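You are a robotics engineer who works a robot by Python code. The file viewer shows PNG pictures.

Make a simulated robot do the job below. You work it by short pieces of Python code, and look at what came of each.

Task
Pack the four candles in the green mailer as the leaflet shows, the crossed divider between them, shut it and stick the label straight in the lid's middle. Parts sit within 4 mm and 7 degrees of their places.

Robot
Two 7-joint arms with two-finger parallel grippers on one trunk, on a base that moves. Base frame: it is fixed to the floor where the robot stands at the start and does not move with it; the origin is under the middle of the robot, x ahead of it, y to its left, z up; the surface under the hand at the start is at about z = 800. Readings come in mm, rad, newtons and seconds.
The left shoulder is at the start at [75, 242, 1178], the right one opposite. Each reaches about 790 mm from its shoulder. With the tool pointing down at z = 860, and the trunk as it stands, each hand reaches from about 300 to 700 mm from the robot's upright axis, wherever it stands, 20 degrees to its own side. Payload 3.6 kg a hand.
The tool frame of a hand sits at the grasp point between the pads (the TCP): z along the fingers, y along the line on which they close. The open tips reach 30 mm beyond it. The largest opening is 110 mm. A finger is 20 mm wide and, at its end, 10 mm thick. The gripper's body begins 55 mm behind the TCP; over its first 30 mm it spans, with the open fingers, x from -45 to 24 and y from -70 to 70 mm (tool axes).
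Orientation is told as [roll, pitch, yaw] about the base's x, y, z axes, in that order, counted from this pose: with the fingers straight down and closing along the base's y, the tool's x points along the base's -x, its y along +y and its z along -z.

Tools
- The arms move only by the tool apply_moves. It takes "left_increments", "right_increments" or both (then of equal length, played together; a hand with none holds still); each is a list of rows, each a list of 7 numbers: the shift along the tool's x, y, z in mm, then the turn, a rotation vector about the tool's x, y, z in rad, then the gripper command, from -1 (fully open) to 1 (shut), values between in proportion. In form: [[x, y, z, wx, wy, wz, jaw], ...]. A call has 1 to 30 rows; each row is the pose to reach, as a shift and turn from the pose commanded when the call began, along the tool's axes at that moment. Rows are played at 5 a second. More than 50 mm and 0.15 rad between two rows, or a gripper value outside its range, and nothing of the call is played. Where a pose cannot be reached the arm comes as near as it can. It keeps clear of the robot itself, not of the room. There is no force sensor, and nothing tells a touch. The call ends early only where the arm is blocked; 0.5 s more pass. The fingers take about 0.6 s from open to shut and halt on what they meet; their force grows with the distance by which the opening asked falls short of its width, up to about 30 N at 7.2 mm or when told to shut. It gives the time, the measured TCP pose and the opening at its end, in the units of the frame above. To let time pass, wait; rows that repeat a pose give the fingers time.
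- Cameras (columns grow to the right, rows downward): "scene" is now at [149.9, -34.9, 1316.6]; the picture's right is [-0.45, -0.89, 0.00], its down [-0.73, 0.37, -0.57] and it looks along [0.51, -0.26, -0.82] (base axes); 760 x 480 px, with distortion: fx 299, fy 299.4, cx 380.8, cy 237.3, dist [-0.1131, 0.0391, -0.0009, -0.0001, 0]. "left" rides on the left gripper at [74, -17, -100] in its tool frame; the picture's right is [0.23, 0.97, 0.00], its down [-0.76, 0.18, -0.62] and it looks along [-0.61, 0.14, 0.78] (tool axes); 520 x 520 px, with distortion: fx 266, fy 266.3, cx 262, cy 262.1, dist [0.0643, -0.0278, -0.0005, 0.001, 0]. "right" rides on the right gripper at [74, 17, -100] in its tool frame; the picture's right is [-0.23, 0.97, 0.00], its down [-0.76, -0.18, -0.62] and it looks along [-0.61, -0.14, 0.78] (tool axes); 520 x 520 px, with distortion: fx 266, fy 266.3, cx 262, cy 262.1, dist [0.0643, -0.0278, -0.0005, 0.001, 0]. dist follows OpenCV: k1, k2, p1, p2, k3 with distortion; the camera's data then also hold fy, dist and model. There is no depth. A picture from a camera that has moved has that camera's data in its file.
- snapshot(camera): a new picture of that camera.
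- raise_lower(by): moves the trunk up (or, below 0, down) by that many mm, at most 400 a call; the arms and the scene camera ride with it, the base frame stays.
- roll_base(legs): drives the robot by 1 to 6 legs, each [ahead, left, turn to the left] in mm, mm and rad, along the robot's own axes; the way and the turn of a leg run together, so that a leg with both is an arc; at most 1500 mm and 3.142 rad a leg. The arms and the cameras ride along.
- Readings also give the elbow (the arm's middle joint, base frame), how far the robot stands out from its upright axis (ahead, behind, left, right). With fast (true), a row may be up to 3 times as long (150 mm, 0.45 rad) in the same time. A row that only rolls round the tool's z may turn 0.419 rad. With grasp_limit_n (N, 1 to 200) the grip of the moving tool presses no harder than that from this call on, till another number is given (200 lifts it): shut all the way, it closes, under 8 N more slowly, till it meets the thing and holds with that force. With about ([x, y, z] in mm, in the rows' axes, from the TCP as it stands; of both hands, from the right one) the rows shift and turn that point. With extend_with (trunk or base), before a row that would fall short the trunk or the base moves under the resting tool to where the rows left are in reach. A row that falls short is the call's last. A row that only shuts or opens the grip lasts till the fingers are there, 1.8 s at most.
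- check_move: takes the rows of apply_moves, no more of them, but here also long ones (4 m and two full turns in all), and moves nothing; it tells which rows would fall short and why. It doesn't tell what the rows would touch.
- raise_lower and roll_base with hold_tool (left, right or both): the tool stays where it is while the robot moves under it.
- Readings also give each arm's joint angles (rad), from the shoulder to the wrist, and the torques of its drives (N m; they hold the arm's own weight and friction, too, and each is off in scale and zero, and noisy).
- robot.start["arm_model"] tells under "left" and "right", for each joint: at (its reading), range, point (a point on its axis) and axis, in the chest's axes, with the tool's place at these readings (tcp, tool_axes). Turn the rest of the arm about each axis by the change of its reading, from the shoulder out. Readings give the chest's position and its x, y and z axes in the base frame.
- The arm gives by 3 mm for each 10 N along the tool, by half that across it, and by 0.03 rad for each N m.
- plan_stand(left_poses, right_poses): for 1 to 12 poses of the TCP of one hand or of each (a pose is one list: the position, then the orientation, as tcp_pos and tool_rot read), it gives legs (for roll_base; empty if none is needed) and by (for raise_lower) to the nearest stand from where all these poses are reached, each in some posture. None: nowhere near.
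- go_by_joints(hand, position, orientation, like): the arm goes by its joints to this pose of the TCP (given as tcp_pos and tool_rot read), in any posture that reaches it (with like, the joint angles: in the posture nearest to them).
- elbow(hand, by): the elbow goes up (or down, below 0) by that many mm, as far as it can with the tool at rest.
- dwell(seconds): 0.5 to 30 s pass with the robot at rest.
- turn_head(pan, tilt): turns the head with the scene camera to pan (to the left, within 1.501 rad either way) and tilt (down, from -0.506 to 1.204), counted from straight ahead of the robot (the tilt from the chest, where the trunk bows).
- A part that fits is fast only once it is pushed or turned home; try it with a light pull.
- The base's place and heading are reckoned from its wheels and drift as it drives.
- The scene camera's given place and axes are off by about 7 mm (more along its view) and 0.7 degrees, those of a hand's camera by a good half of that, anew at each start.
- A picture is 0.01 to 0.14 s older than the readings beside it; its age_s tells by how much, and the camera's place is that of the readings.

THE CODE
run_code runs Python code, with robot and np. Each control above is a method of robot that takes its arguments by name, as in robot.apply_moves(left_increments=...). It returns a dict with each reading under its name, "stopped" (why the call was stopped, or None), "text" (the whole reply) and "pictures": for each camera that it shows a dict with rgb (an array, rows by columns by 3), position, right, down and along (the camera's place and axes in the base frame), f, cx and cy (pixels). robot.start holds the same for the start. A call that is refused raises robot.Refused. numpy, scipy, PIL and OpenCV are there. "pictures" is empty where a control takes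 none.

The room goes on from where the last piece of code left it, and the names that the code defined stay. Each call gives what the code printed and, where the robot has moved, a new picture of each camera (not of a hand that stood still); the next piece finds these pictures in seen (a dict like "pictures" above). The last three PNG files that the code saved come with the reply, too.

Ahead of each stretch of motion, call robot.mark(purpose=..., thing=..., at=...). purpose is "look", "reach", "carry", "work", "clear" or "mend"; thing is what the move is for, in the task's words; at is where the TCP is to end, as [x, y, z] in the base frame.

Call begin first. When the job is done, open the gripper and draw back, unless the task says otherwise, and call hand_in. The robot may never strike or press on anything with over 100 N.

Request:
begin()

```text
The code runs in /workdir/runs/start0.
time: 0.0
left_tcp_pos: [348.8, 8.0, 1141.6]
left_tool_rot: [0.001, 0.001, 0.0]
left_finger_gap: 109.9
left_joint angles: [2.313, 0.271, -1.648, 1.927, 2.679, -1.763, 2.149]
left_joint torques: [17.43, 2.32, 5.2, -3.23, 0.11, 0.06, -0.03]
left_elbow: [332.7, 294.6, 1345.9]
right_tcp_pos: [359.4, -441.4, 1102.9]
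right_tool_rot: [-0.002, 0.0, -0.001]
right_finger_gap: 109.8
right_joint angles: [1.147, 1.506, -0.572, 2.032, 2.777, -2.576, 1.583]
right_joint torques: [5.39, 6.58, 8.65, -1.02, -0.05, 0.11, 0.01]
right_elbow: [117.2, -551.5, 1177.7]
trunk travel left (down, up): [-294.0, 469.0]
robot x, y, heading: [0.7, -3.3, -0.001]
stands out: [416.0, 277.0, 350.0, 618.0]
chest position: [55.6, 0.6, 1180.7]
chest axes: [[0.9882, 0.0, -0.1533], [0.0, 1.0, 0.0002], [0.1533, -0.0002, 0.9882]]
head pan, tilt: [-0.469, 0.962]
at 0 s; pictures: scene, right, left
```

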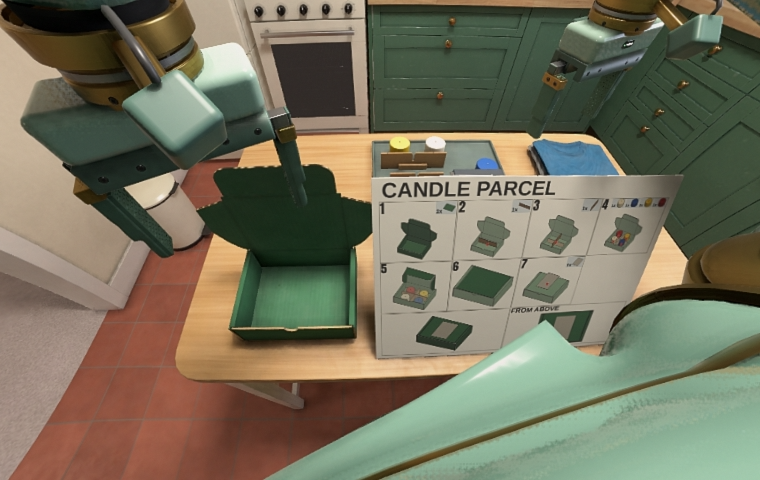

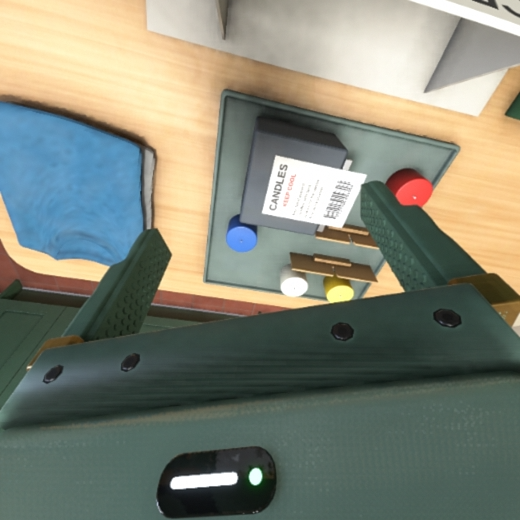

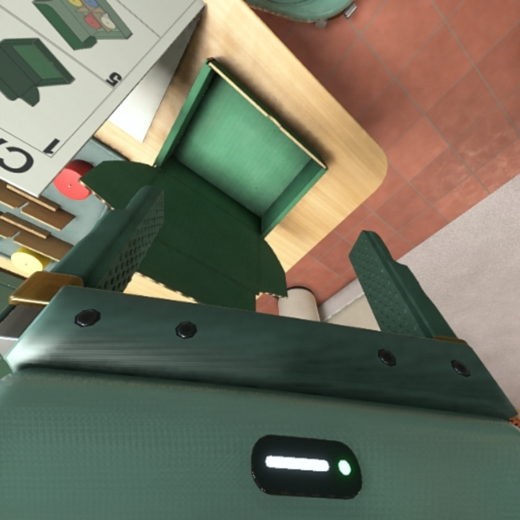

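```python
from PIL import Image
import cv2, json
print(robot.start.keys())
P=robot.start['pictures']
for k,v in P.items():
    print(k,{a:(b if a!='rgb' else b.shape) for a,b in v.items()})
print(robot.start['arm_model'])
def crop(rgb,box,s,name):
    im=Image.fromarray(rgb).crop(box); im=im.resize((int(im.width*s),int(im.height*s)),Image.BICUBIC); im.save(name)
crop(P['scene']['rgb'],(365,165,695,365),4.5,'a.png')
crop(P['right']['rgb'],(190,70,480,320),4.5,'b.png')
crop(P['scene']['rgb'],(180,125,520,360),4.2,'c.png')
```

```text
dict_keys(['stopped', 'text', 'time', 'left_tcp_pos', 'left_tool_rot', 'left_finger_gap', 'left_joint angles', 'left_joint torques', 'left_elbow', 'right_tcp_pos', 'right_tool_rot', 'right_finger_gap', 'right_joint angles', 'right_joint torques', 'right_elbow', 'trunk travel left (down, up)', 'robot x, y, heading', 'stands out', 'chest position', 'chest axes', 'head pan, tilt', 'pictures', 'arm_model'])
scene {'position': array([ 149.9,  -34.9, 1316.6]), 'right': array([-0.4517, -0.8922,  0.    ]), 'down': array([-0.7322,  0.3707, -0.5713]), 'along': array([ 0.5097, -0.2581, -0.8207]), 'f': 299.0, 'cx': 380.8, 'cy': 237.3, 'fy': 299.4, 'dist': array([-1.131e-01,  3.910e-02, -9.000e-04, -1.000e-04,  0.000e+00]), 'model': 'radial', 'age_s': 0.106, 'rgb': (480, 760, 3)}
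right {'position': array([ 288.4, -426. , 1202.4]), 'right': array([ 2.258e-01,  9.742e-01, -1.000e-04]), 'down': array([ 0.7613, -0.1763,  0.624 ]), 'along': array([ 0.6078, -0.141 , -0.7815]), 'f': 266.0, 'cx': 262.0, 'cy': 262.1, 'fy': 266.3, 'dist': array([ 0.0643, -0.0278, -0.0005,  0.001 ,  0.    ]), 'model': 'radial', 'age_s': 0.117, 'rgb': (520, 520, 3)}
left {'position': array([ 275. ,   -8.9, 1240.2]), 'right': array([-2.280e-01,  9.737e-01, -1.000e-04]), 'down': array([0.7611, 0.1783, 0.6236]), 'along': array([ 0.6072,  0.1422, -0.7817]), 'f': 266.0, 'cx': 262.0, 'cy': 262.1, 'fy': 266.3, 'dist': array([ 0.0643, -0.0278, -0.0005,  0.001 ,  0.    ]), 'model': 'radial', 'age_s': 0.133, 'rgb': (520, 520, 3)}
{'left': {'at': [2.31274, 0.27122, -1.64724, 1.92702, 2.67908, -1.76313, 2.14885], 'range': [[-1.15192, 2.96706], [-0.40143, 2.56563], [-2.56563, 2.56563], [0.03491, 2.51327], [-2.86234, 2.86234], [-2.86234, 2.86234], [-3.00197, 3.00197]], 'point': [[19.4, 173.9, 0.2], [19.4, 241.9, 0.2], [85.9, 267.0, 61.1], [248.2, 297.5, 207.0], [268.7, 203.5, 215.9], [265.9, 8.9, 194.2], [274.3, 8.9, 139.9]], 'axis': [[0.0, -1.0, 0.0002], [-0.6761, 0.0002, 0.7368], [-0.7099, -0.2679, -0.6513], [0.659, 0.0735, -0.7485], [0.0147, 0.9938, 0.1105], [-0.7939, 0.4725, 0.3828], [-0.1537, -0.0002, 0.9881]], 'slides': [False, False, False, False, False, False, False], 'tcp': [295.1, 8.9, 6.5], 'tool_axes': [[-0.9881, -0.0008, -0.1537], [-0.0008, 1.0, 0.0], [0.1537, 0.0002, -0.9881]]}, 'right': {'at': [1.14581, 1.5057, -0.57177, 2.03191, 2.77664, -2.57558, 1.58249], 'range': [[-1.15192, 2.96706], [-0.40143, 2.56563], [-2.56563, 2.56563], [0.03491, 2.51327], [-2.86234, 2.86234], [-2.86234, 2.86234], [-3.00197, 3.00197]], 'point': [[19.4, -173.4, 0.2], [19.4, -241.5, 0.2], [25.0, -334.9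, -2.2], [62.4, -551.8, 7.8], [141.6, -533.6, 60.1], [283.4, -440.4, 157.9], [291.9, -440.5, 103.5]], 'axis': [[0.0, -1.0, 0.0002], [-0.4118, -0.0002, -0.9113], [0.0593, -0.9979, -0.0266], [-0.5418, -0.0546, 0.8387], [0.7245, 0.4756, 0.499], [0.9323, 0.0107, -0.3614], [0.1534, -0.0018, -0.9882]], 'slides': [False, False, False, False, False, False, False], 'tcp': [312.6, -440.7, -29.9], 'tool_axes': [[-0.9882, -0.0016, -0.1534], [-0.0013, 1.0, -0.002], [0.1534, -0.0018, -0.9882]]}}
at 0 s; pictures: a.png, b.png, c.png
```

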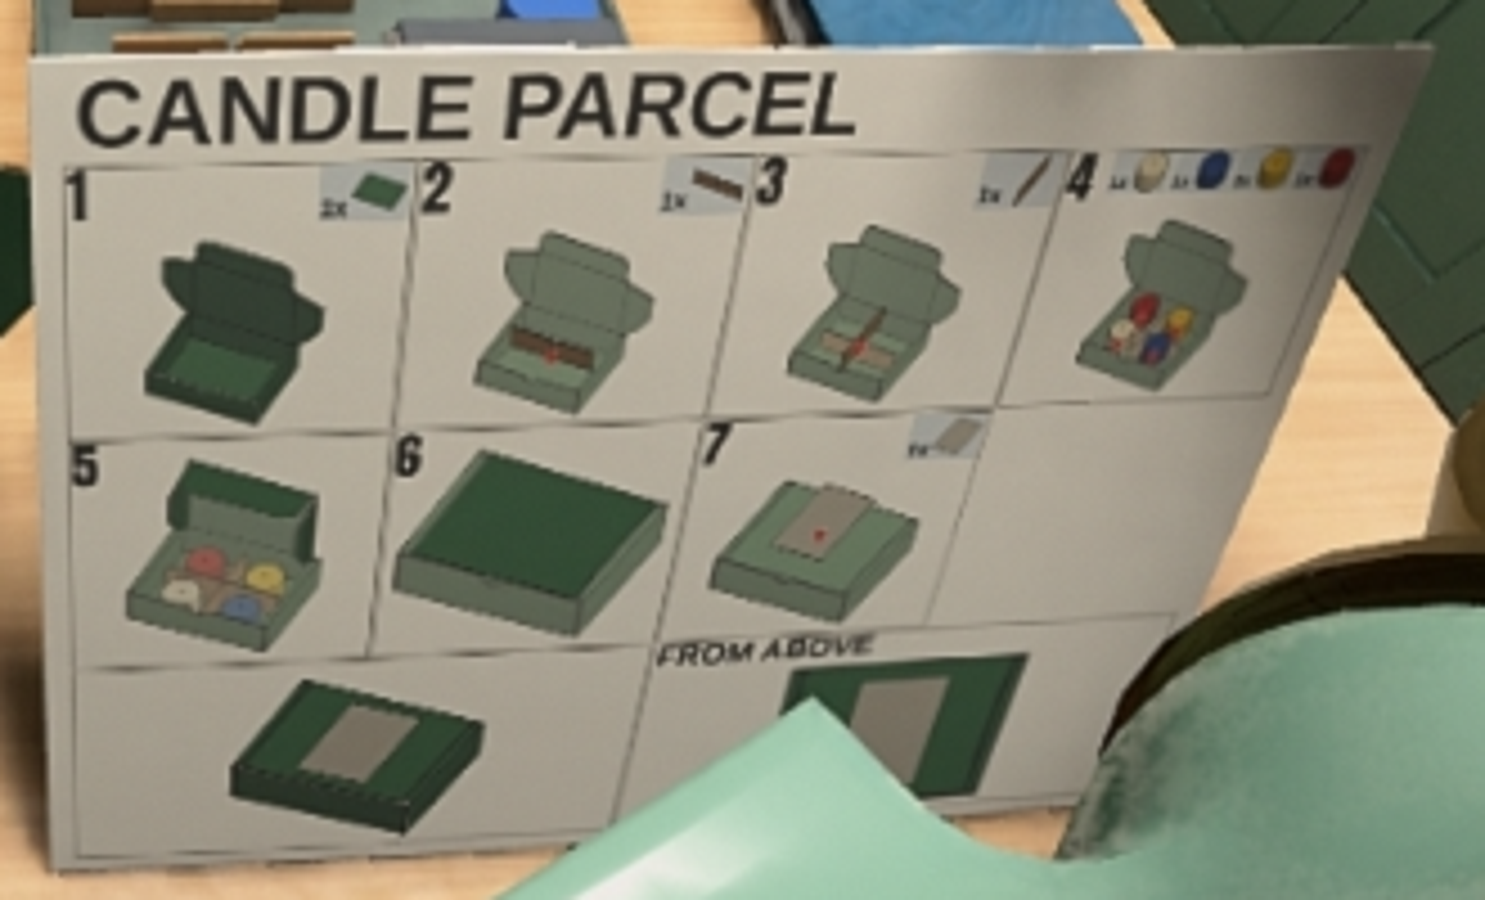

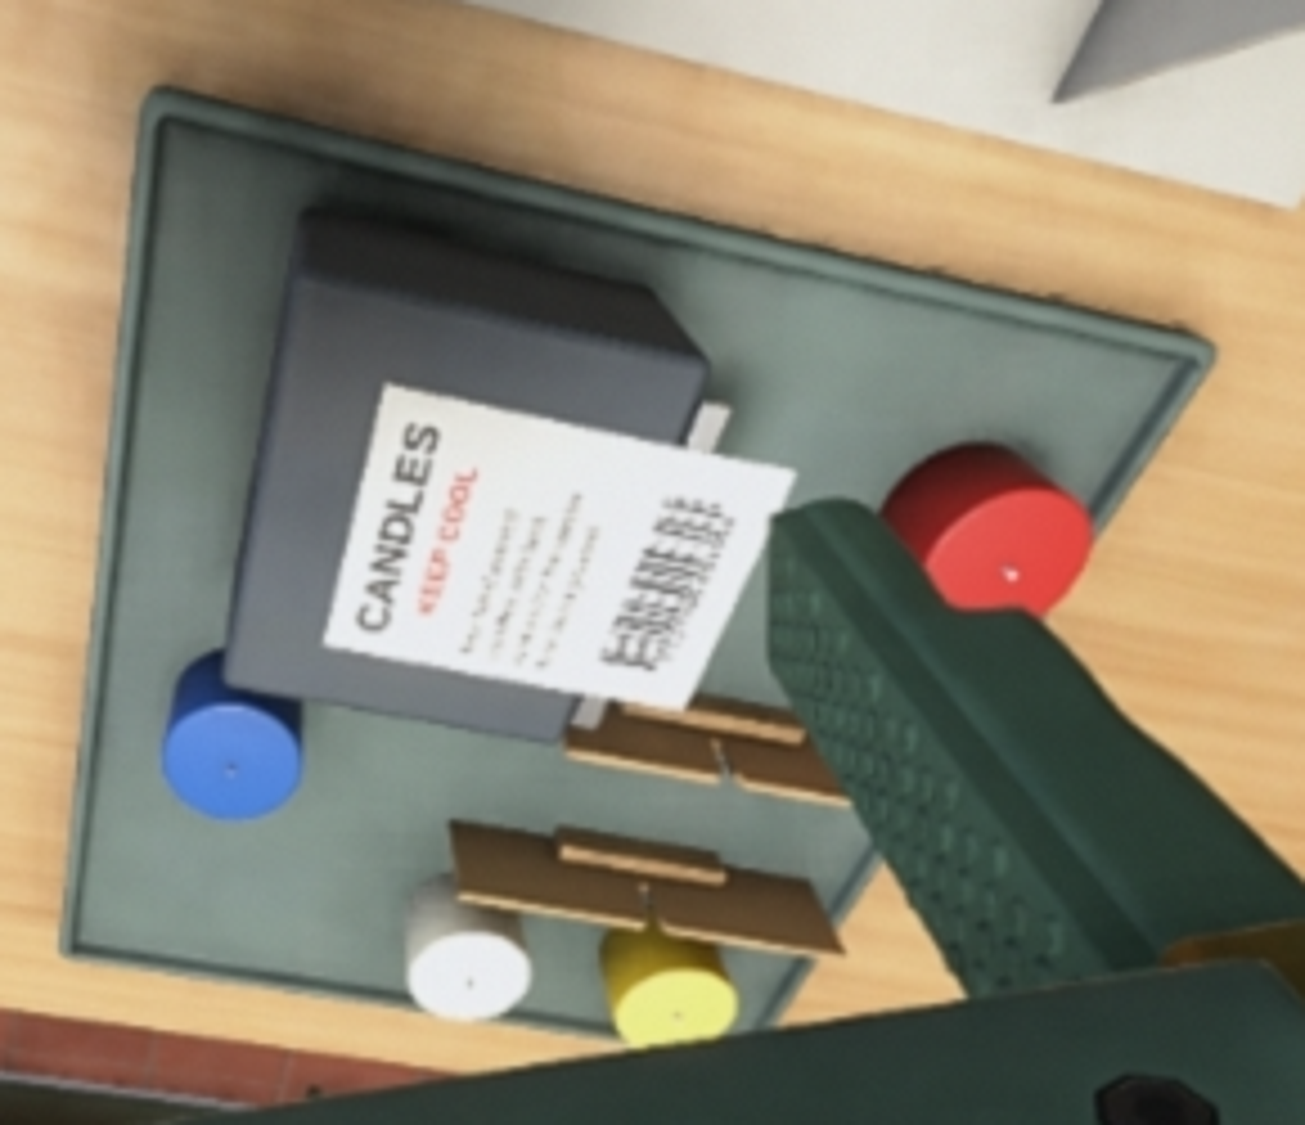

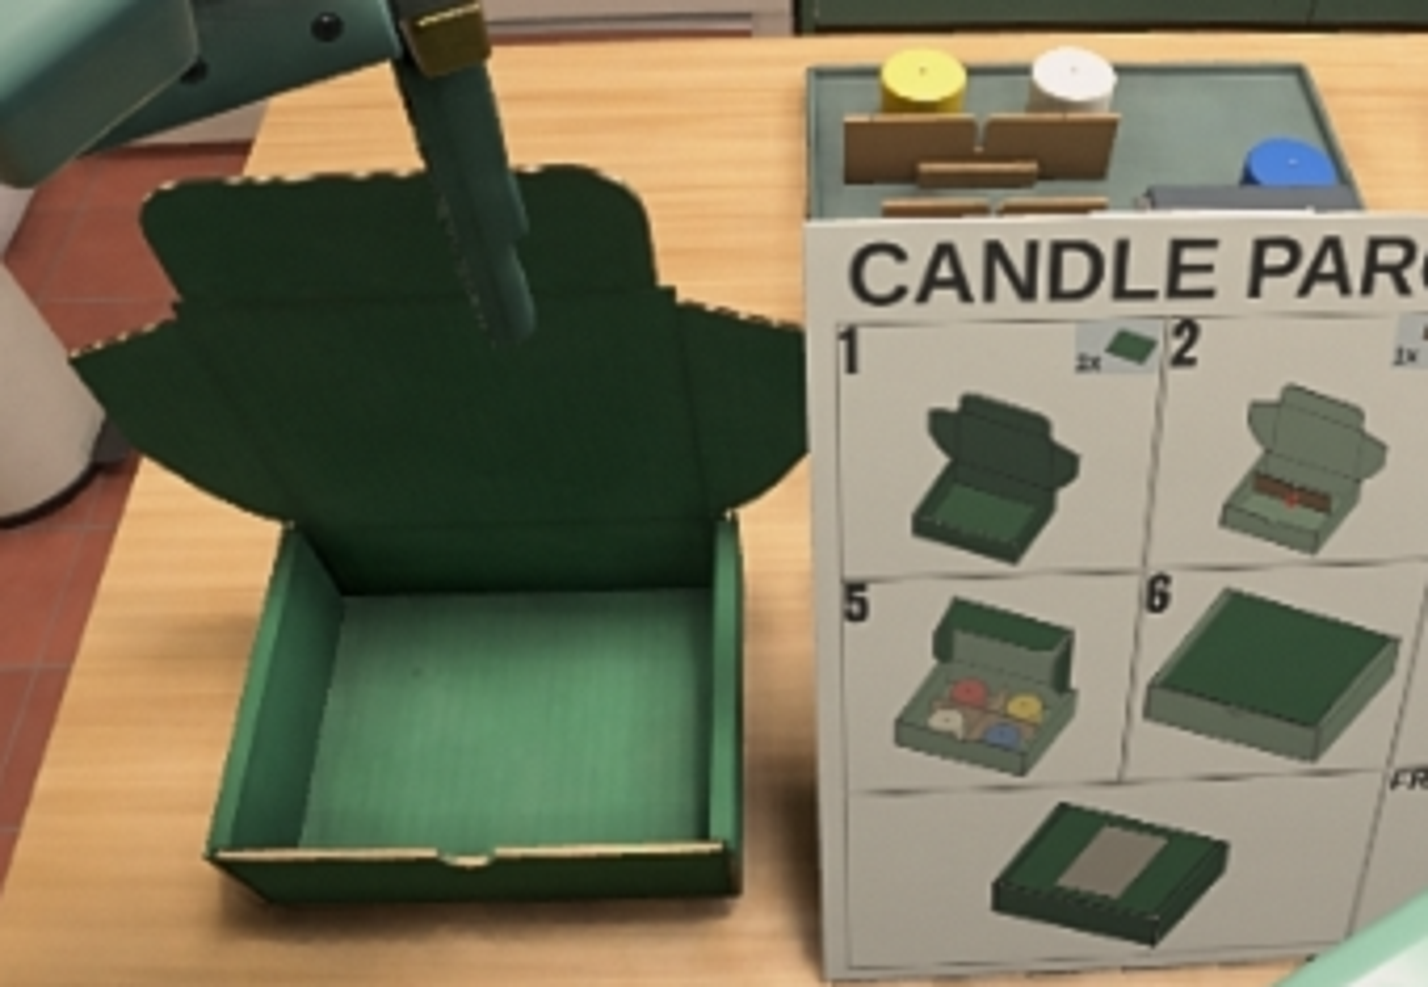

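```python
from scipy.spatial.transform import Rotation as Rot
from scipy.optimize import least_squares
def Kd(c): return np.array([[c['f'],0,c['cx']],[0,c.get('fy',c['f']),c['cy']],[0,0,1.]]), np.array(c['dist'],float)
def Rc(c):
    M=np.stack([c['right'],c['down'],c['along']],1).astype(float); u,s,vt=np.linalg.svd(M); return u@vt
def ray(c,uv):
    K,d=Kd(c); p=cv2.undistortPointsIter(np.array(uv,float).reshape(-1,1,2),K,d,None,None,(3,100,1e-9)).reshape(-1,2)
    v=np.c_[p,np.ones(len(p))]@Rc(c).T; v/=np.linalg.norm(v,axis=1)[:,None]
    return v if np.ndim(uv)>1 else v[0]
def proj(c,X):
    K,d=Kd(c); Xc=(np.array(X,float).reshape(-1,3)-c['position'])@Rc(c)
    p=cv2.projectPoints(Xc,np.zeros(3),np.zeros(3),K,d)[0].reshape(-1,2)
    return p if np.ndim(X)>1 else p[0]
def onz(c,uv,z):
    v=ray(c,uv); o=np.array(c['position'],float)
    if v.ndim==1: return o+v*(z-o[2])/v[2]
    return o+v*((z-o[2])/v[:,2])[:,None]
def tri(*obs):
    A=np.zeros((3,3));b=np.zeros(3)
    for c,uv in obs:
        v=ray(c,uv);M=np.eye(3)-np.outer(v,v);A+=M;b+=M@c['position']
    X=np.linalg.solve(A,b)
    return X,[np.round(proj(c,X)-np.array(uv),1) for c,uv in obs]
def zoom(c,box,s,name,grid=10,gamma=1.0,pts=None,lines=None):
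    rgb=c['rgb'] if isinstance(c,dict) else c
    x0,y0,x1,y1=box
    a=(255*(rgb/255.)**gamma).astype(np.uint8)
    M=np.array([[s,0,-x0*s],[0,s,-y0*s]],float)
    im=cv2.warpAffine(a,M,(int((x1-x0)*s),int((y1-y0)*s)),flags=cv2.INTER_CUBIC)
    if grid:
        for x in range(int(np.ceil(x0/grid)*grid),x1,grid):
            X=int((x-x0)*s); cv2.line(im,(X,0),(X,8),(255,0,255),1); 
            if x%(2*grid)==0: cv2.putText(im,str(x),(X-12,22),0,0.42,(255,0,255),1)
            for y in range(int(np.ceil(y0/grid)*grid),y1,grid):
                cv2.circle(im,(X,int((y-y0)*s)),1,(255,0,255),-1)
        for y in range(int(np.ceil(y0/grid)*grid),y1,grid):
            Y=int((y-y0)*s)
            if y%(2*grid)==0: cv2.putText(im,str(y),(2,Y+4),0,0.42,(255,0,255),1)
    if pts is not None:
        for p in proj(c,np.array(pts,float).reshape(-1,3)):
            cv2.drawMarker(im,(int(round((p[0]-x0)*s)),int(round((p[1]-y0)*s))),(255,0,0),cv2.MARKER_CROSS,9,1)
    if lines is not None:
        for A,B in lines:
            q=proj(c,np.linspace(np.array(A,float),np.array(B,float),12)); q=((q-[x0,y0])*s*16).astype(np.int32)
            cv2.polylines(im,[q],False,(255,0,0),1,cv2.LINE_AA,4)
    Image.fromarray(im).save(name)
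P0=P
imgs=[robot.snapshot(camera='scene')['pictures']['scene']['rgb'].astype(float) for i in range(6)]
print([np.abs(i-imgs[0]).mean() for i in imgs])
av=np.mean(imgs,0).astype(np.uint8)
zoom(av,(500,190,680,310),8,'a.png',grid=0,gamma=0.8)
zoom(av,(372,190,540,350),7,'b.png',grid=0,gamma=0.8)
zoom(P0['left'],(0,0,400,330),3.5,'c.png',grid=10,gamma=0.7)
```

```text
[np.float64(0.0), np.float64(0.7985891812865497), np.float64(0.7988888888888889), np.float64(0.7985069444444445), np.float64(0.7991831140350877), np.float64(0.7988961988304094)]
at 0 s; pictures: a.png, b.png, c.png
```

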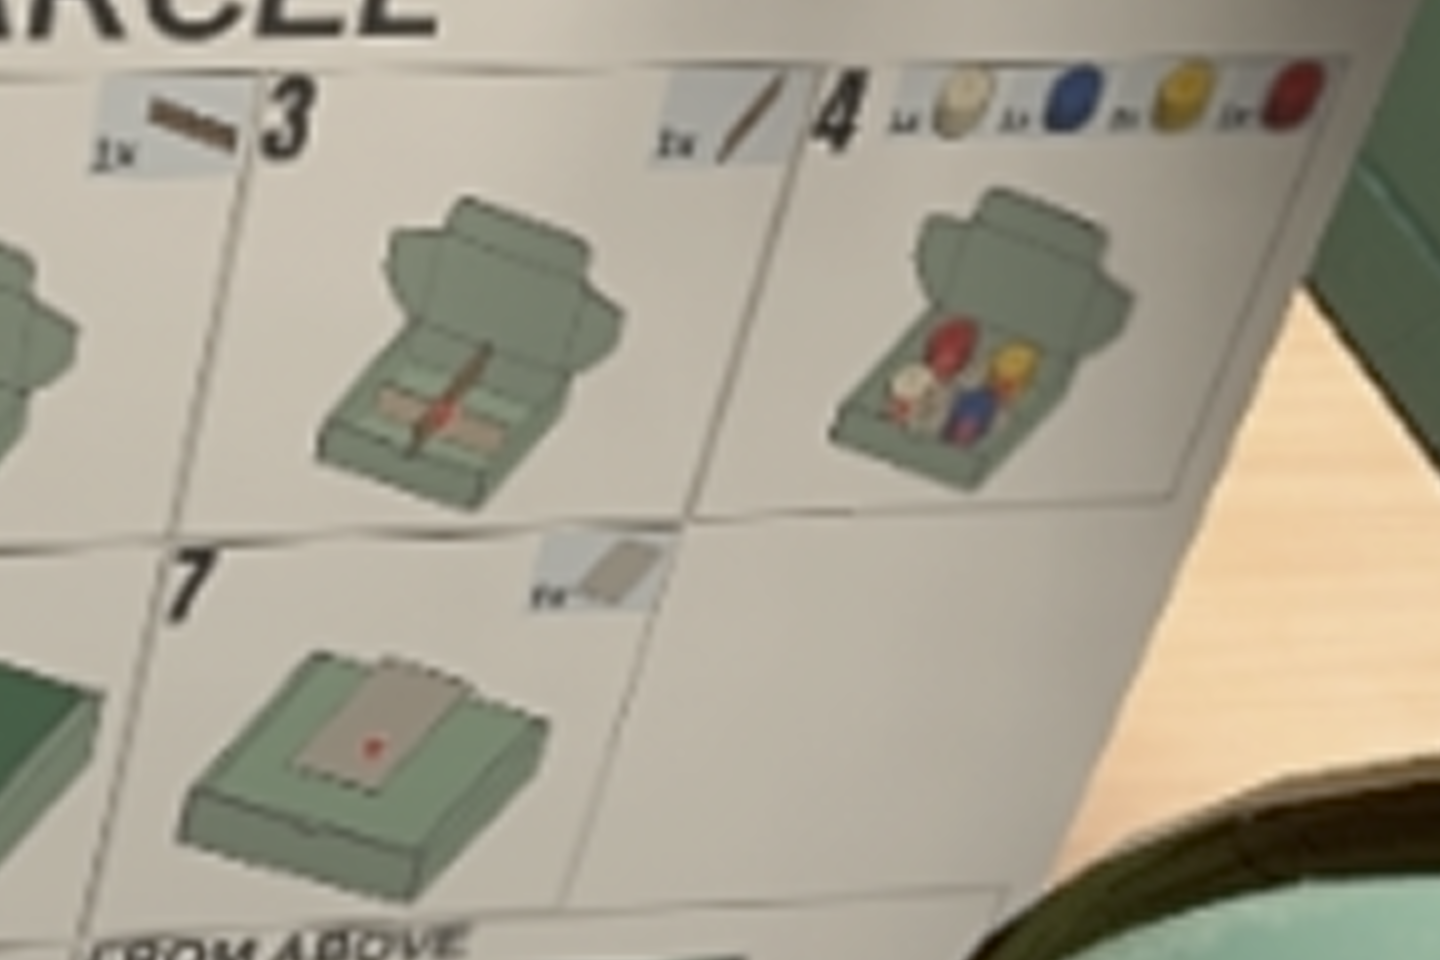

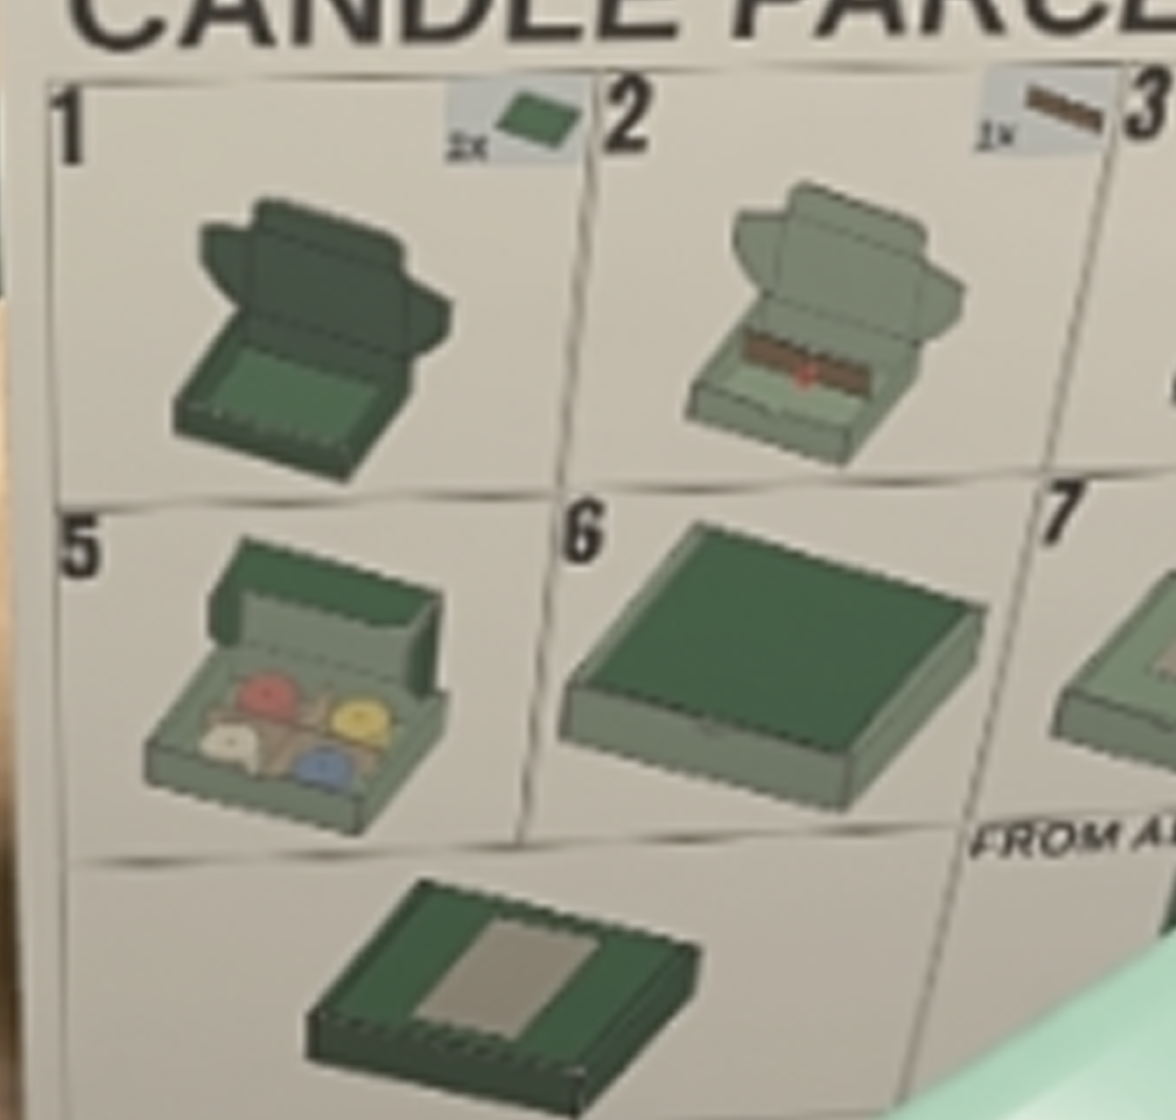

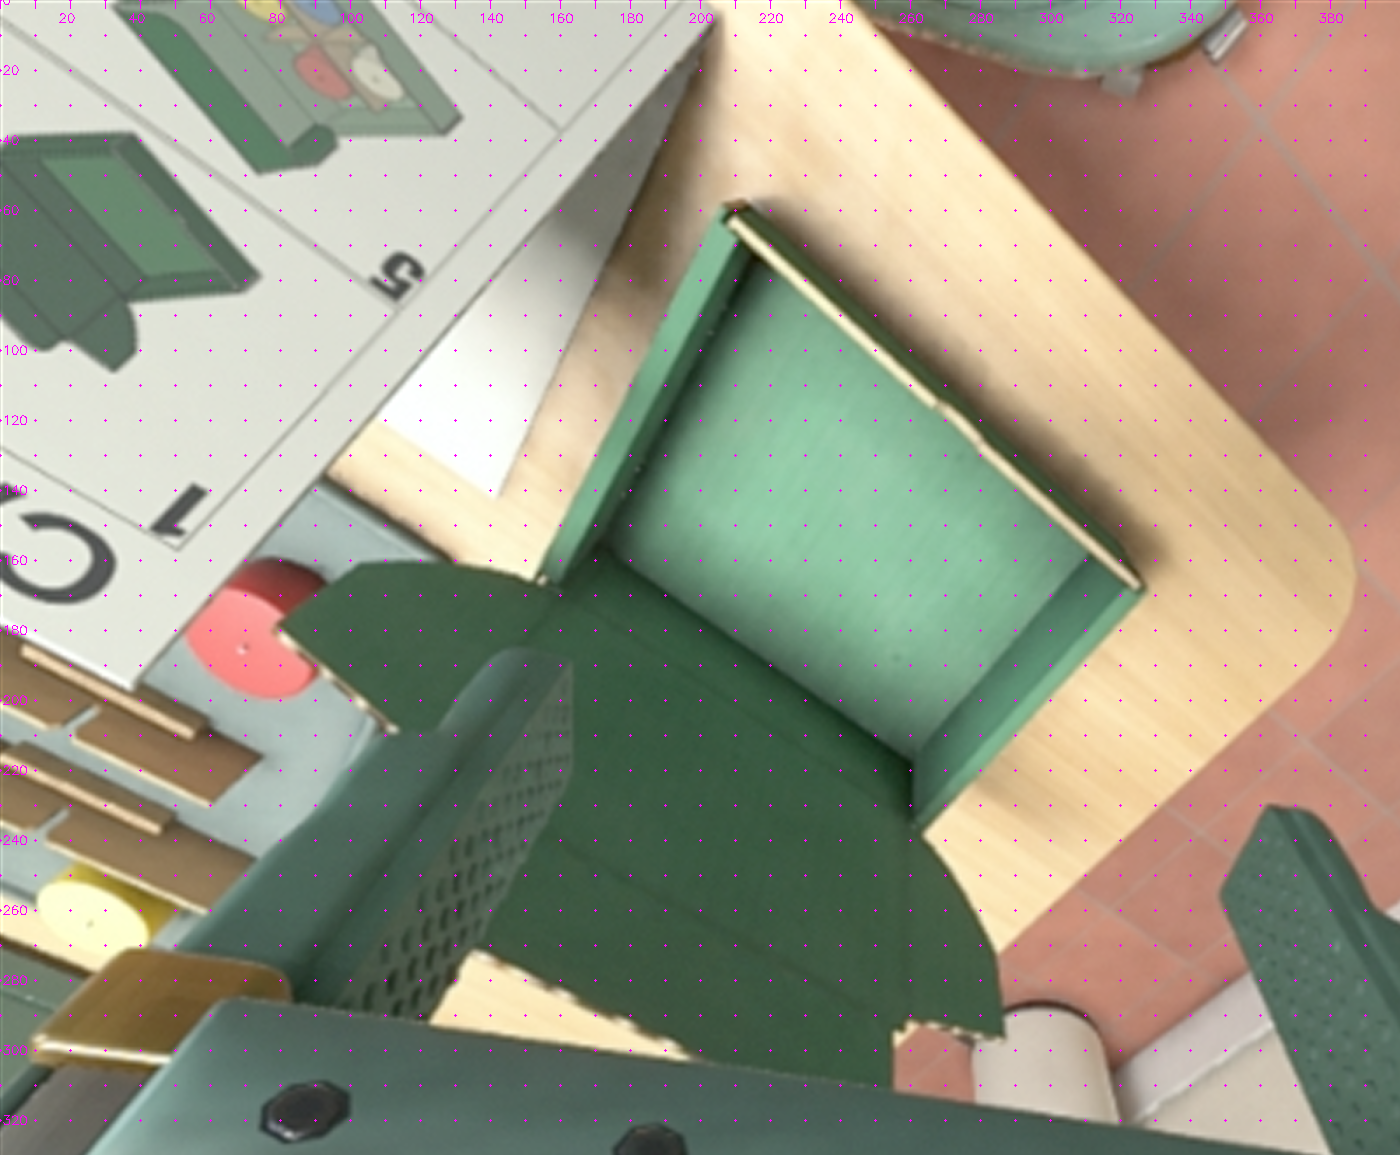

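```python
S0=dict(P0['scene']); S0['rgb']=av
zoom(S0,(190,155,385,350),6.5,'a.png',grid=10,gamma=0.65)
zoom(S0,(365,125,525,195),9,'b.png',grid=10,gamma=0.8)
zoom(P0['right'],(195,80,470,315),5,'c.png',grid=10,gamma=0.8)
```

```text
at 0 s; pictures: a.png, b.png, c.png
```

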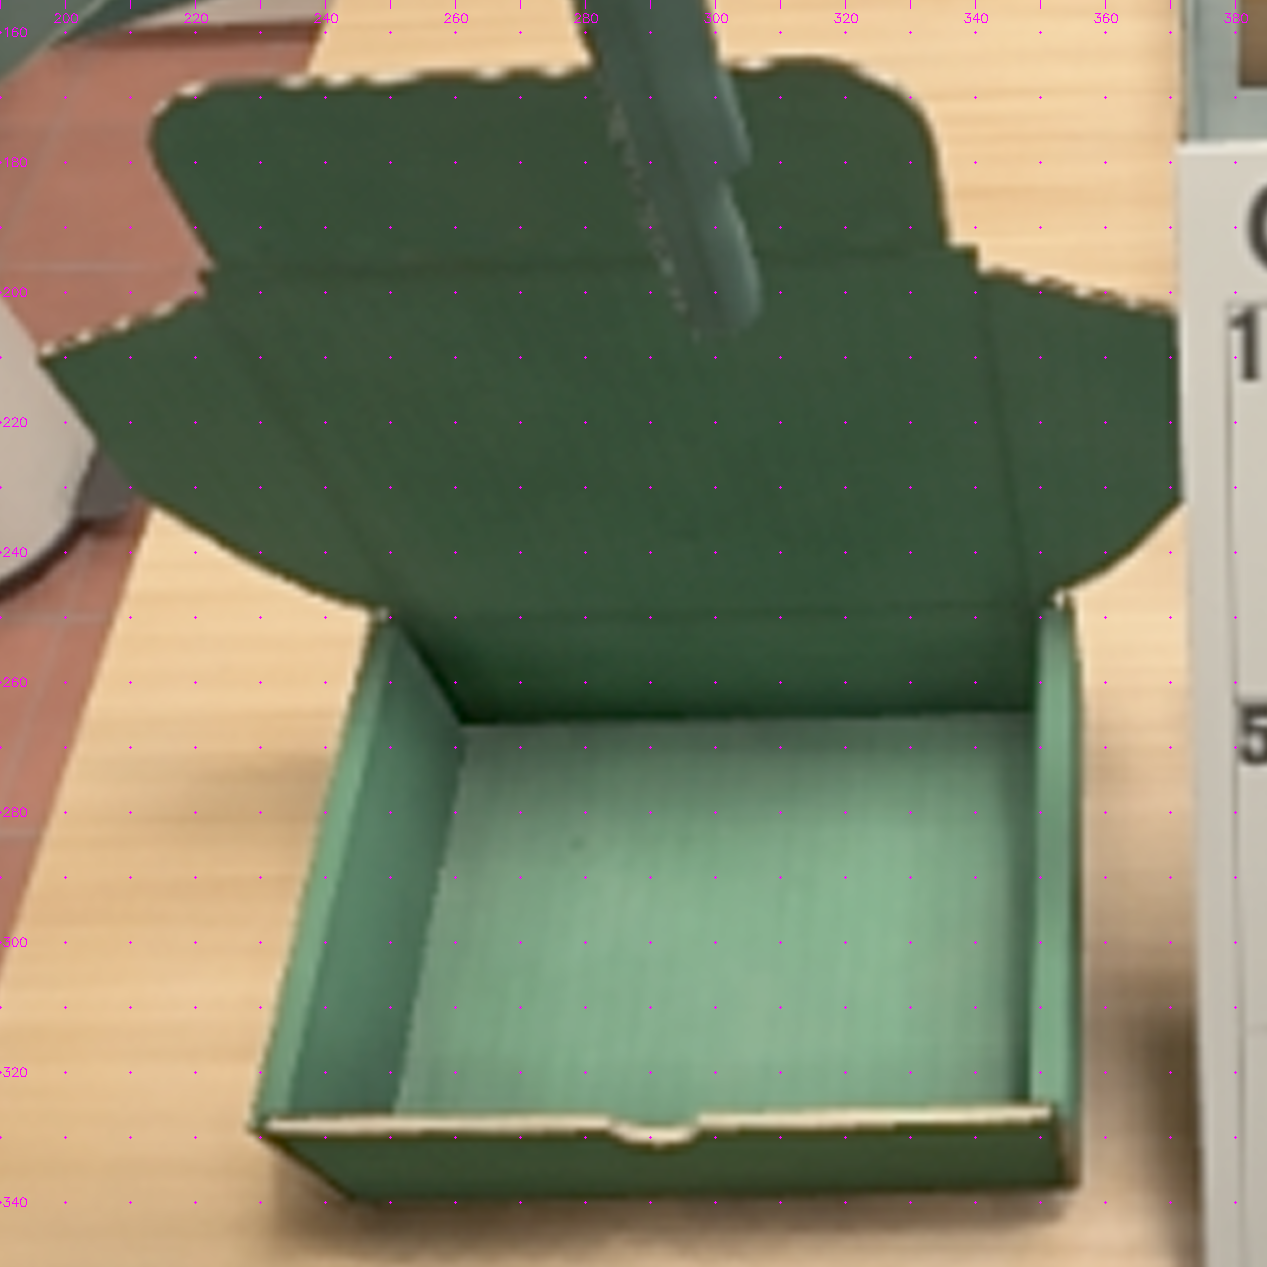

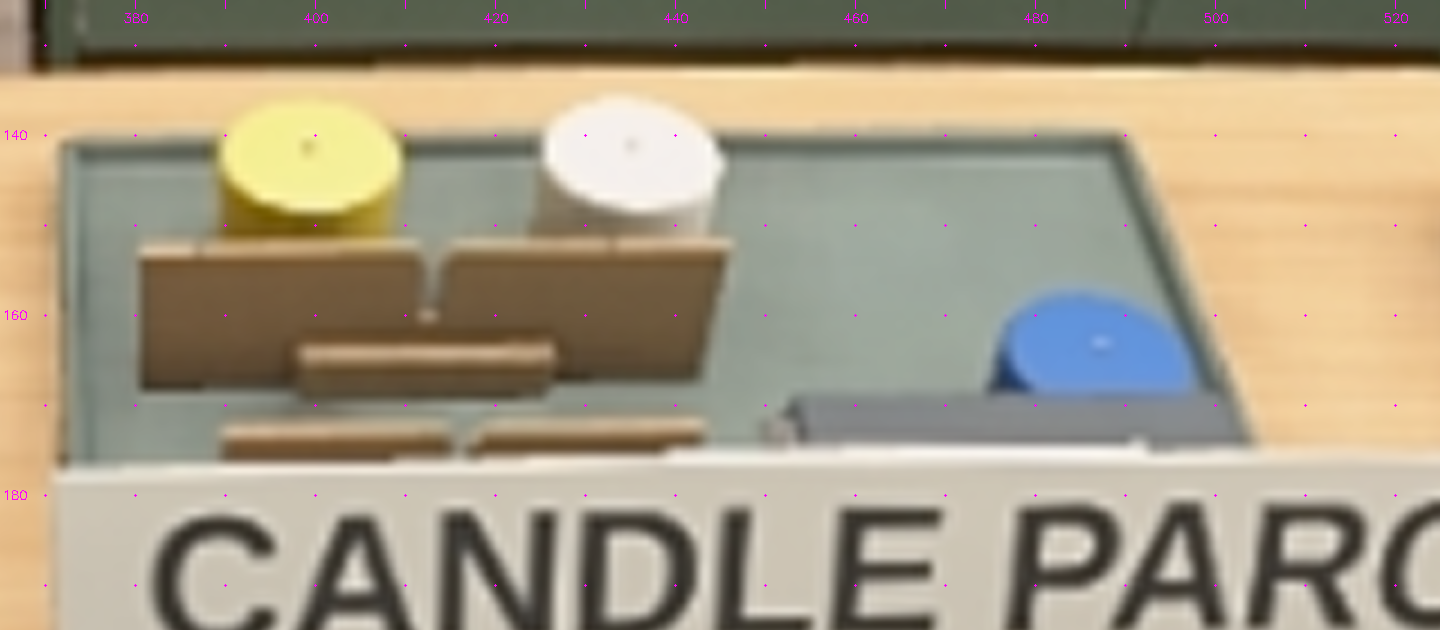

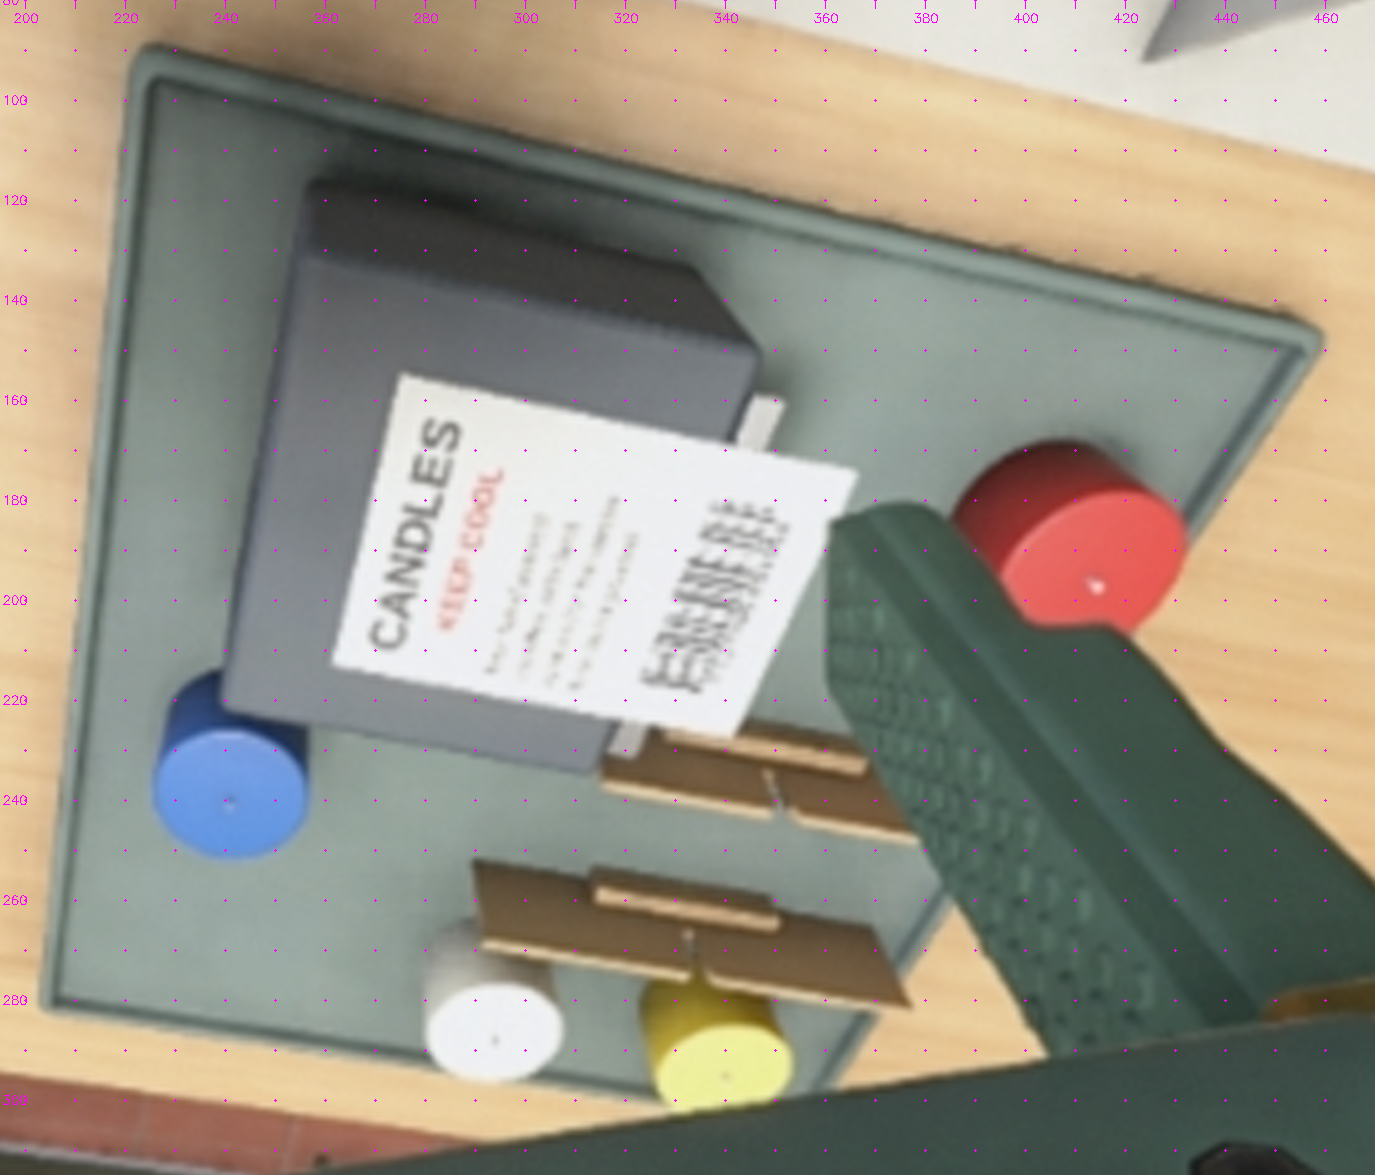

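```python
np.set_printoptions(precision=1,suppress=True,linewidth=150)
L0,R0=P0['left'],P0['right']
def show(n,*obs):
    X,e=tri(*obs); print(n,X,*e); return X
show('box front right top',(S0,(354,326)),(L0,(207.5,60.5)))
show('box front left top',(S0,(229,328.5)),(L0,(327,168)))
show('box floor back left',(S0,(261,266)),(L0,(261,217.5)))
show('box back left top',(S0,(249,249.5)),(L0,(262,237)))
show('box back right top',(S0,(353,247)),(L0,(155,166)))
show('notch',(S0,(290.5,329.8)),(L0,(275,120)))
show('spot',(S0,(278.6,284.8)),(L0,(256,187.5)))
show('left ear tip',(S0,(196,210)),(L0,(287,296)))
show('lid left top',(S0,(221,197)),(L0,(255,299)))
show('yellow',(S0,(399.2,141.3)),(R0,(340,295)),(L0,(25.5,263.5)))
show('white',(S0,(435,141)),(R0,(294,288)))
show('blue',(S0,(487.3,163)),(R0,(240.7,240.7)))
show('red',(R0,(414,197)),(L0,(69.5,185.3)))
show('far strip L top',(S0,(380.5,152.7)),(R0,(377,281.5)),(L0,(60,260.5)))
show('far strip R top',(S0,(446,152)),(R0,(291.5,269)))
show('far strip L bot',(S0,(380.6,168.3)),(R0,(369.5,265.3)))
show('far strip R bot',(S0,(442.5,167.3)),(R0,(289.5,251.7)))
show('far slot bottom',(S0,(412.4,160)),(R0,(332.6,266.5)))
show('far rack L',(S0,(398,164)),(R0,(350.5,264.8)),(L0,(47,237)))
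show('far rack R',(S0,(426.5,164)),(R0,(313.8,258.5)))
show('near strip L top',(S0,(389.5,173)),(L0,(60,229.5)))
show('near strip R top',(S0,(443.3,172.4)),(R0,(315.2,237.2)))
show('tray far R',(S0,(490,140)),(R0,(203,282)))
show('disp far R',(S0,(500.5,169)),(R0,(239,221.5)))
show('disp far L',(S0,(453,169.2)),(R0,(313.5,234.5)))
show('leaflet top L',(S0,(371.3,177.5)),(L0,(38,196.5)))
show('leaflet bot L',(S0,(376,359)),(L0,(205,6)))
zoom(L0,(0,150,120,290),9,'a.png',grid=10,gamma=1)
zoom(R0,(0,0,520,330),2.8,'b.png',grid=10,gamma=1)
```

```text
box front right top [303.7 -65.7 856.2] [ 0. -0.] [ 0.1 -0. ]
box front left top [382.8 111.9 864. ] [ 1.4 -0.5] [1.5 0.4]
box floor back left [501.9  44.  821.4] [ 0.7 -0.5] [ 0.9 -0. ]
box back left top [508.4  47.2 873.4] [ 0.7 -0.4] [0.9 0. ]
box back right top [ 434.3 -123.1  865.2] [ 0.2 -0.3] [ 0.4 -0.2]
notch [343.3  25.7 853.9] [ 0.8 -0.5] [1.1 0. ]
spot [454.1  24.8 811.3] [ 1.  -0.7] [ 1.3 -0.1]
left ear tip [509.1  80.2 999.6] [ 1.  -0.1] [0.9 0.4]
lid left top [549.1  47.5 973.8] [ 1.3 -1. ] [ 1.7 -0.3]
yellow [ 687.1 -362.8  840.4] [1.3 0. ] [0.7 1.6] [ 2.2 -0.8]
white [ 653.3 -447.   834.1] [0.3 0.7] [0.2 1. ]
blue [ 525.4 -516.5  834.3] [0.6 0.9] [0.6 1.4]
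red [ 502.4 -254.3  844.7] [0.1 1.1] [ 0.1 -1.1]
far strip L top [ 661.5 -297.2  845.3] [1.5 0.5] [0.8 1.9] [ 2.  -0.4]
far strip R top [ 600.2 -443.8  839. ] [0.2 0.6] [0.2 0.8]
far strip L bot [ 664.1 -295.4  793.5] [0.2 0.6] [0.2 0.8]
far strip R bot [ 599.5 -443.   789.3] [0.4 0.8] [0.3 1.1]
far slot bottom [ 632.1 -368.8  816.2] [0.4 0.9] [0.3 1.2]
far rack L [ 641.1 -334.6  810.7] [1.  0.5] [0.6 1.5] [ 1.2 -0.3]
far rack R [ 613.5 -400.3  805.8] [0.4 0.8] [0.3 1.2]
near strip L top [ 574.6 -271.3  865. ] [ 0.  -0.4] [ 0.4 -0.4]
near strip R top [ 541.4 -395.7  840.1] [0.3 0.6] [0.3 0.9]
tray far R [ 638.2 -635.2  787.1] [0.3 0.6] [0.3 0.9]
disp far R [ 473.7 -502.5  863.4] [0.6 0.8] [0.7 1.5]
disp far L [ 517.3 -399.9  867.7] [0.4 0.8] [0.4 1.2]
leaflet top L [ 395.6 -146.1 1057.5] [-0.1  0.3] [-0.5  0.4]
leaflet bot L [257.2 -81.7 788.8] [ 0.9 -0.9] [ 1.7 -0.2]
at 0 s; pictures: a.png, b.png
```

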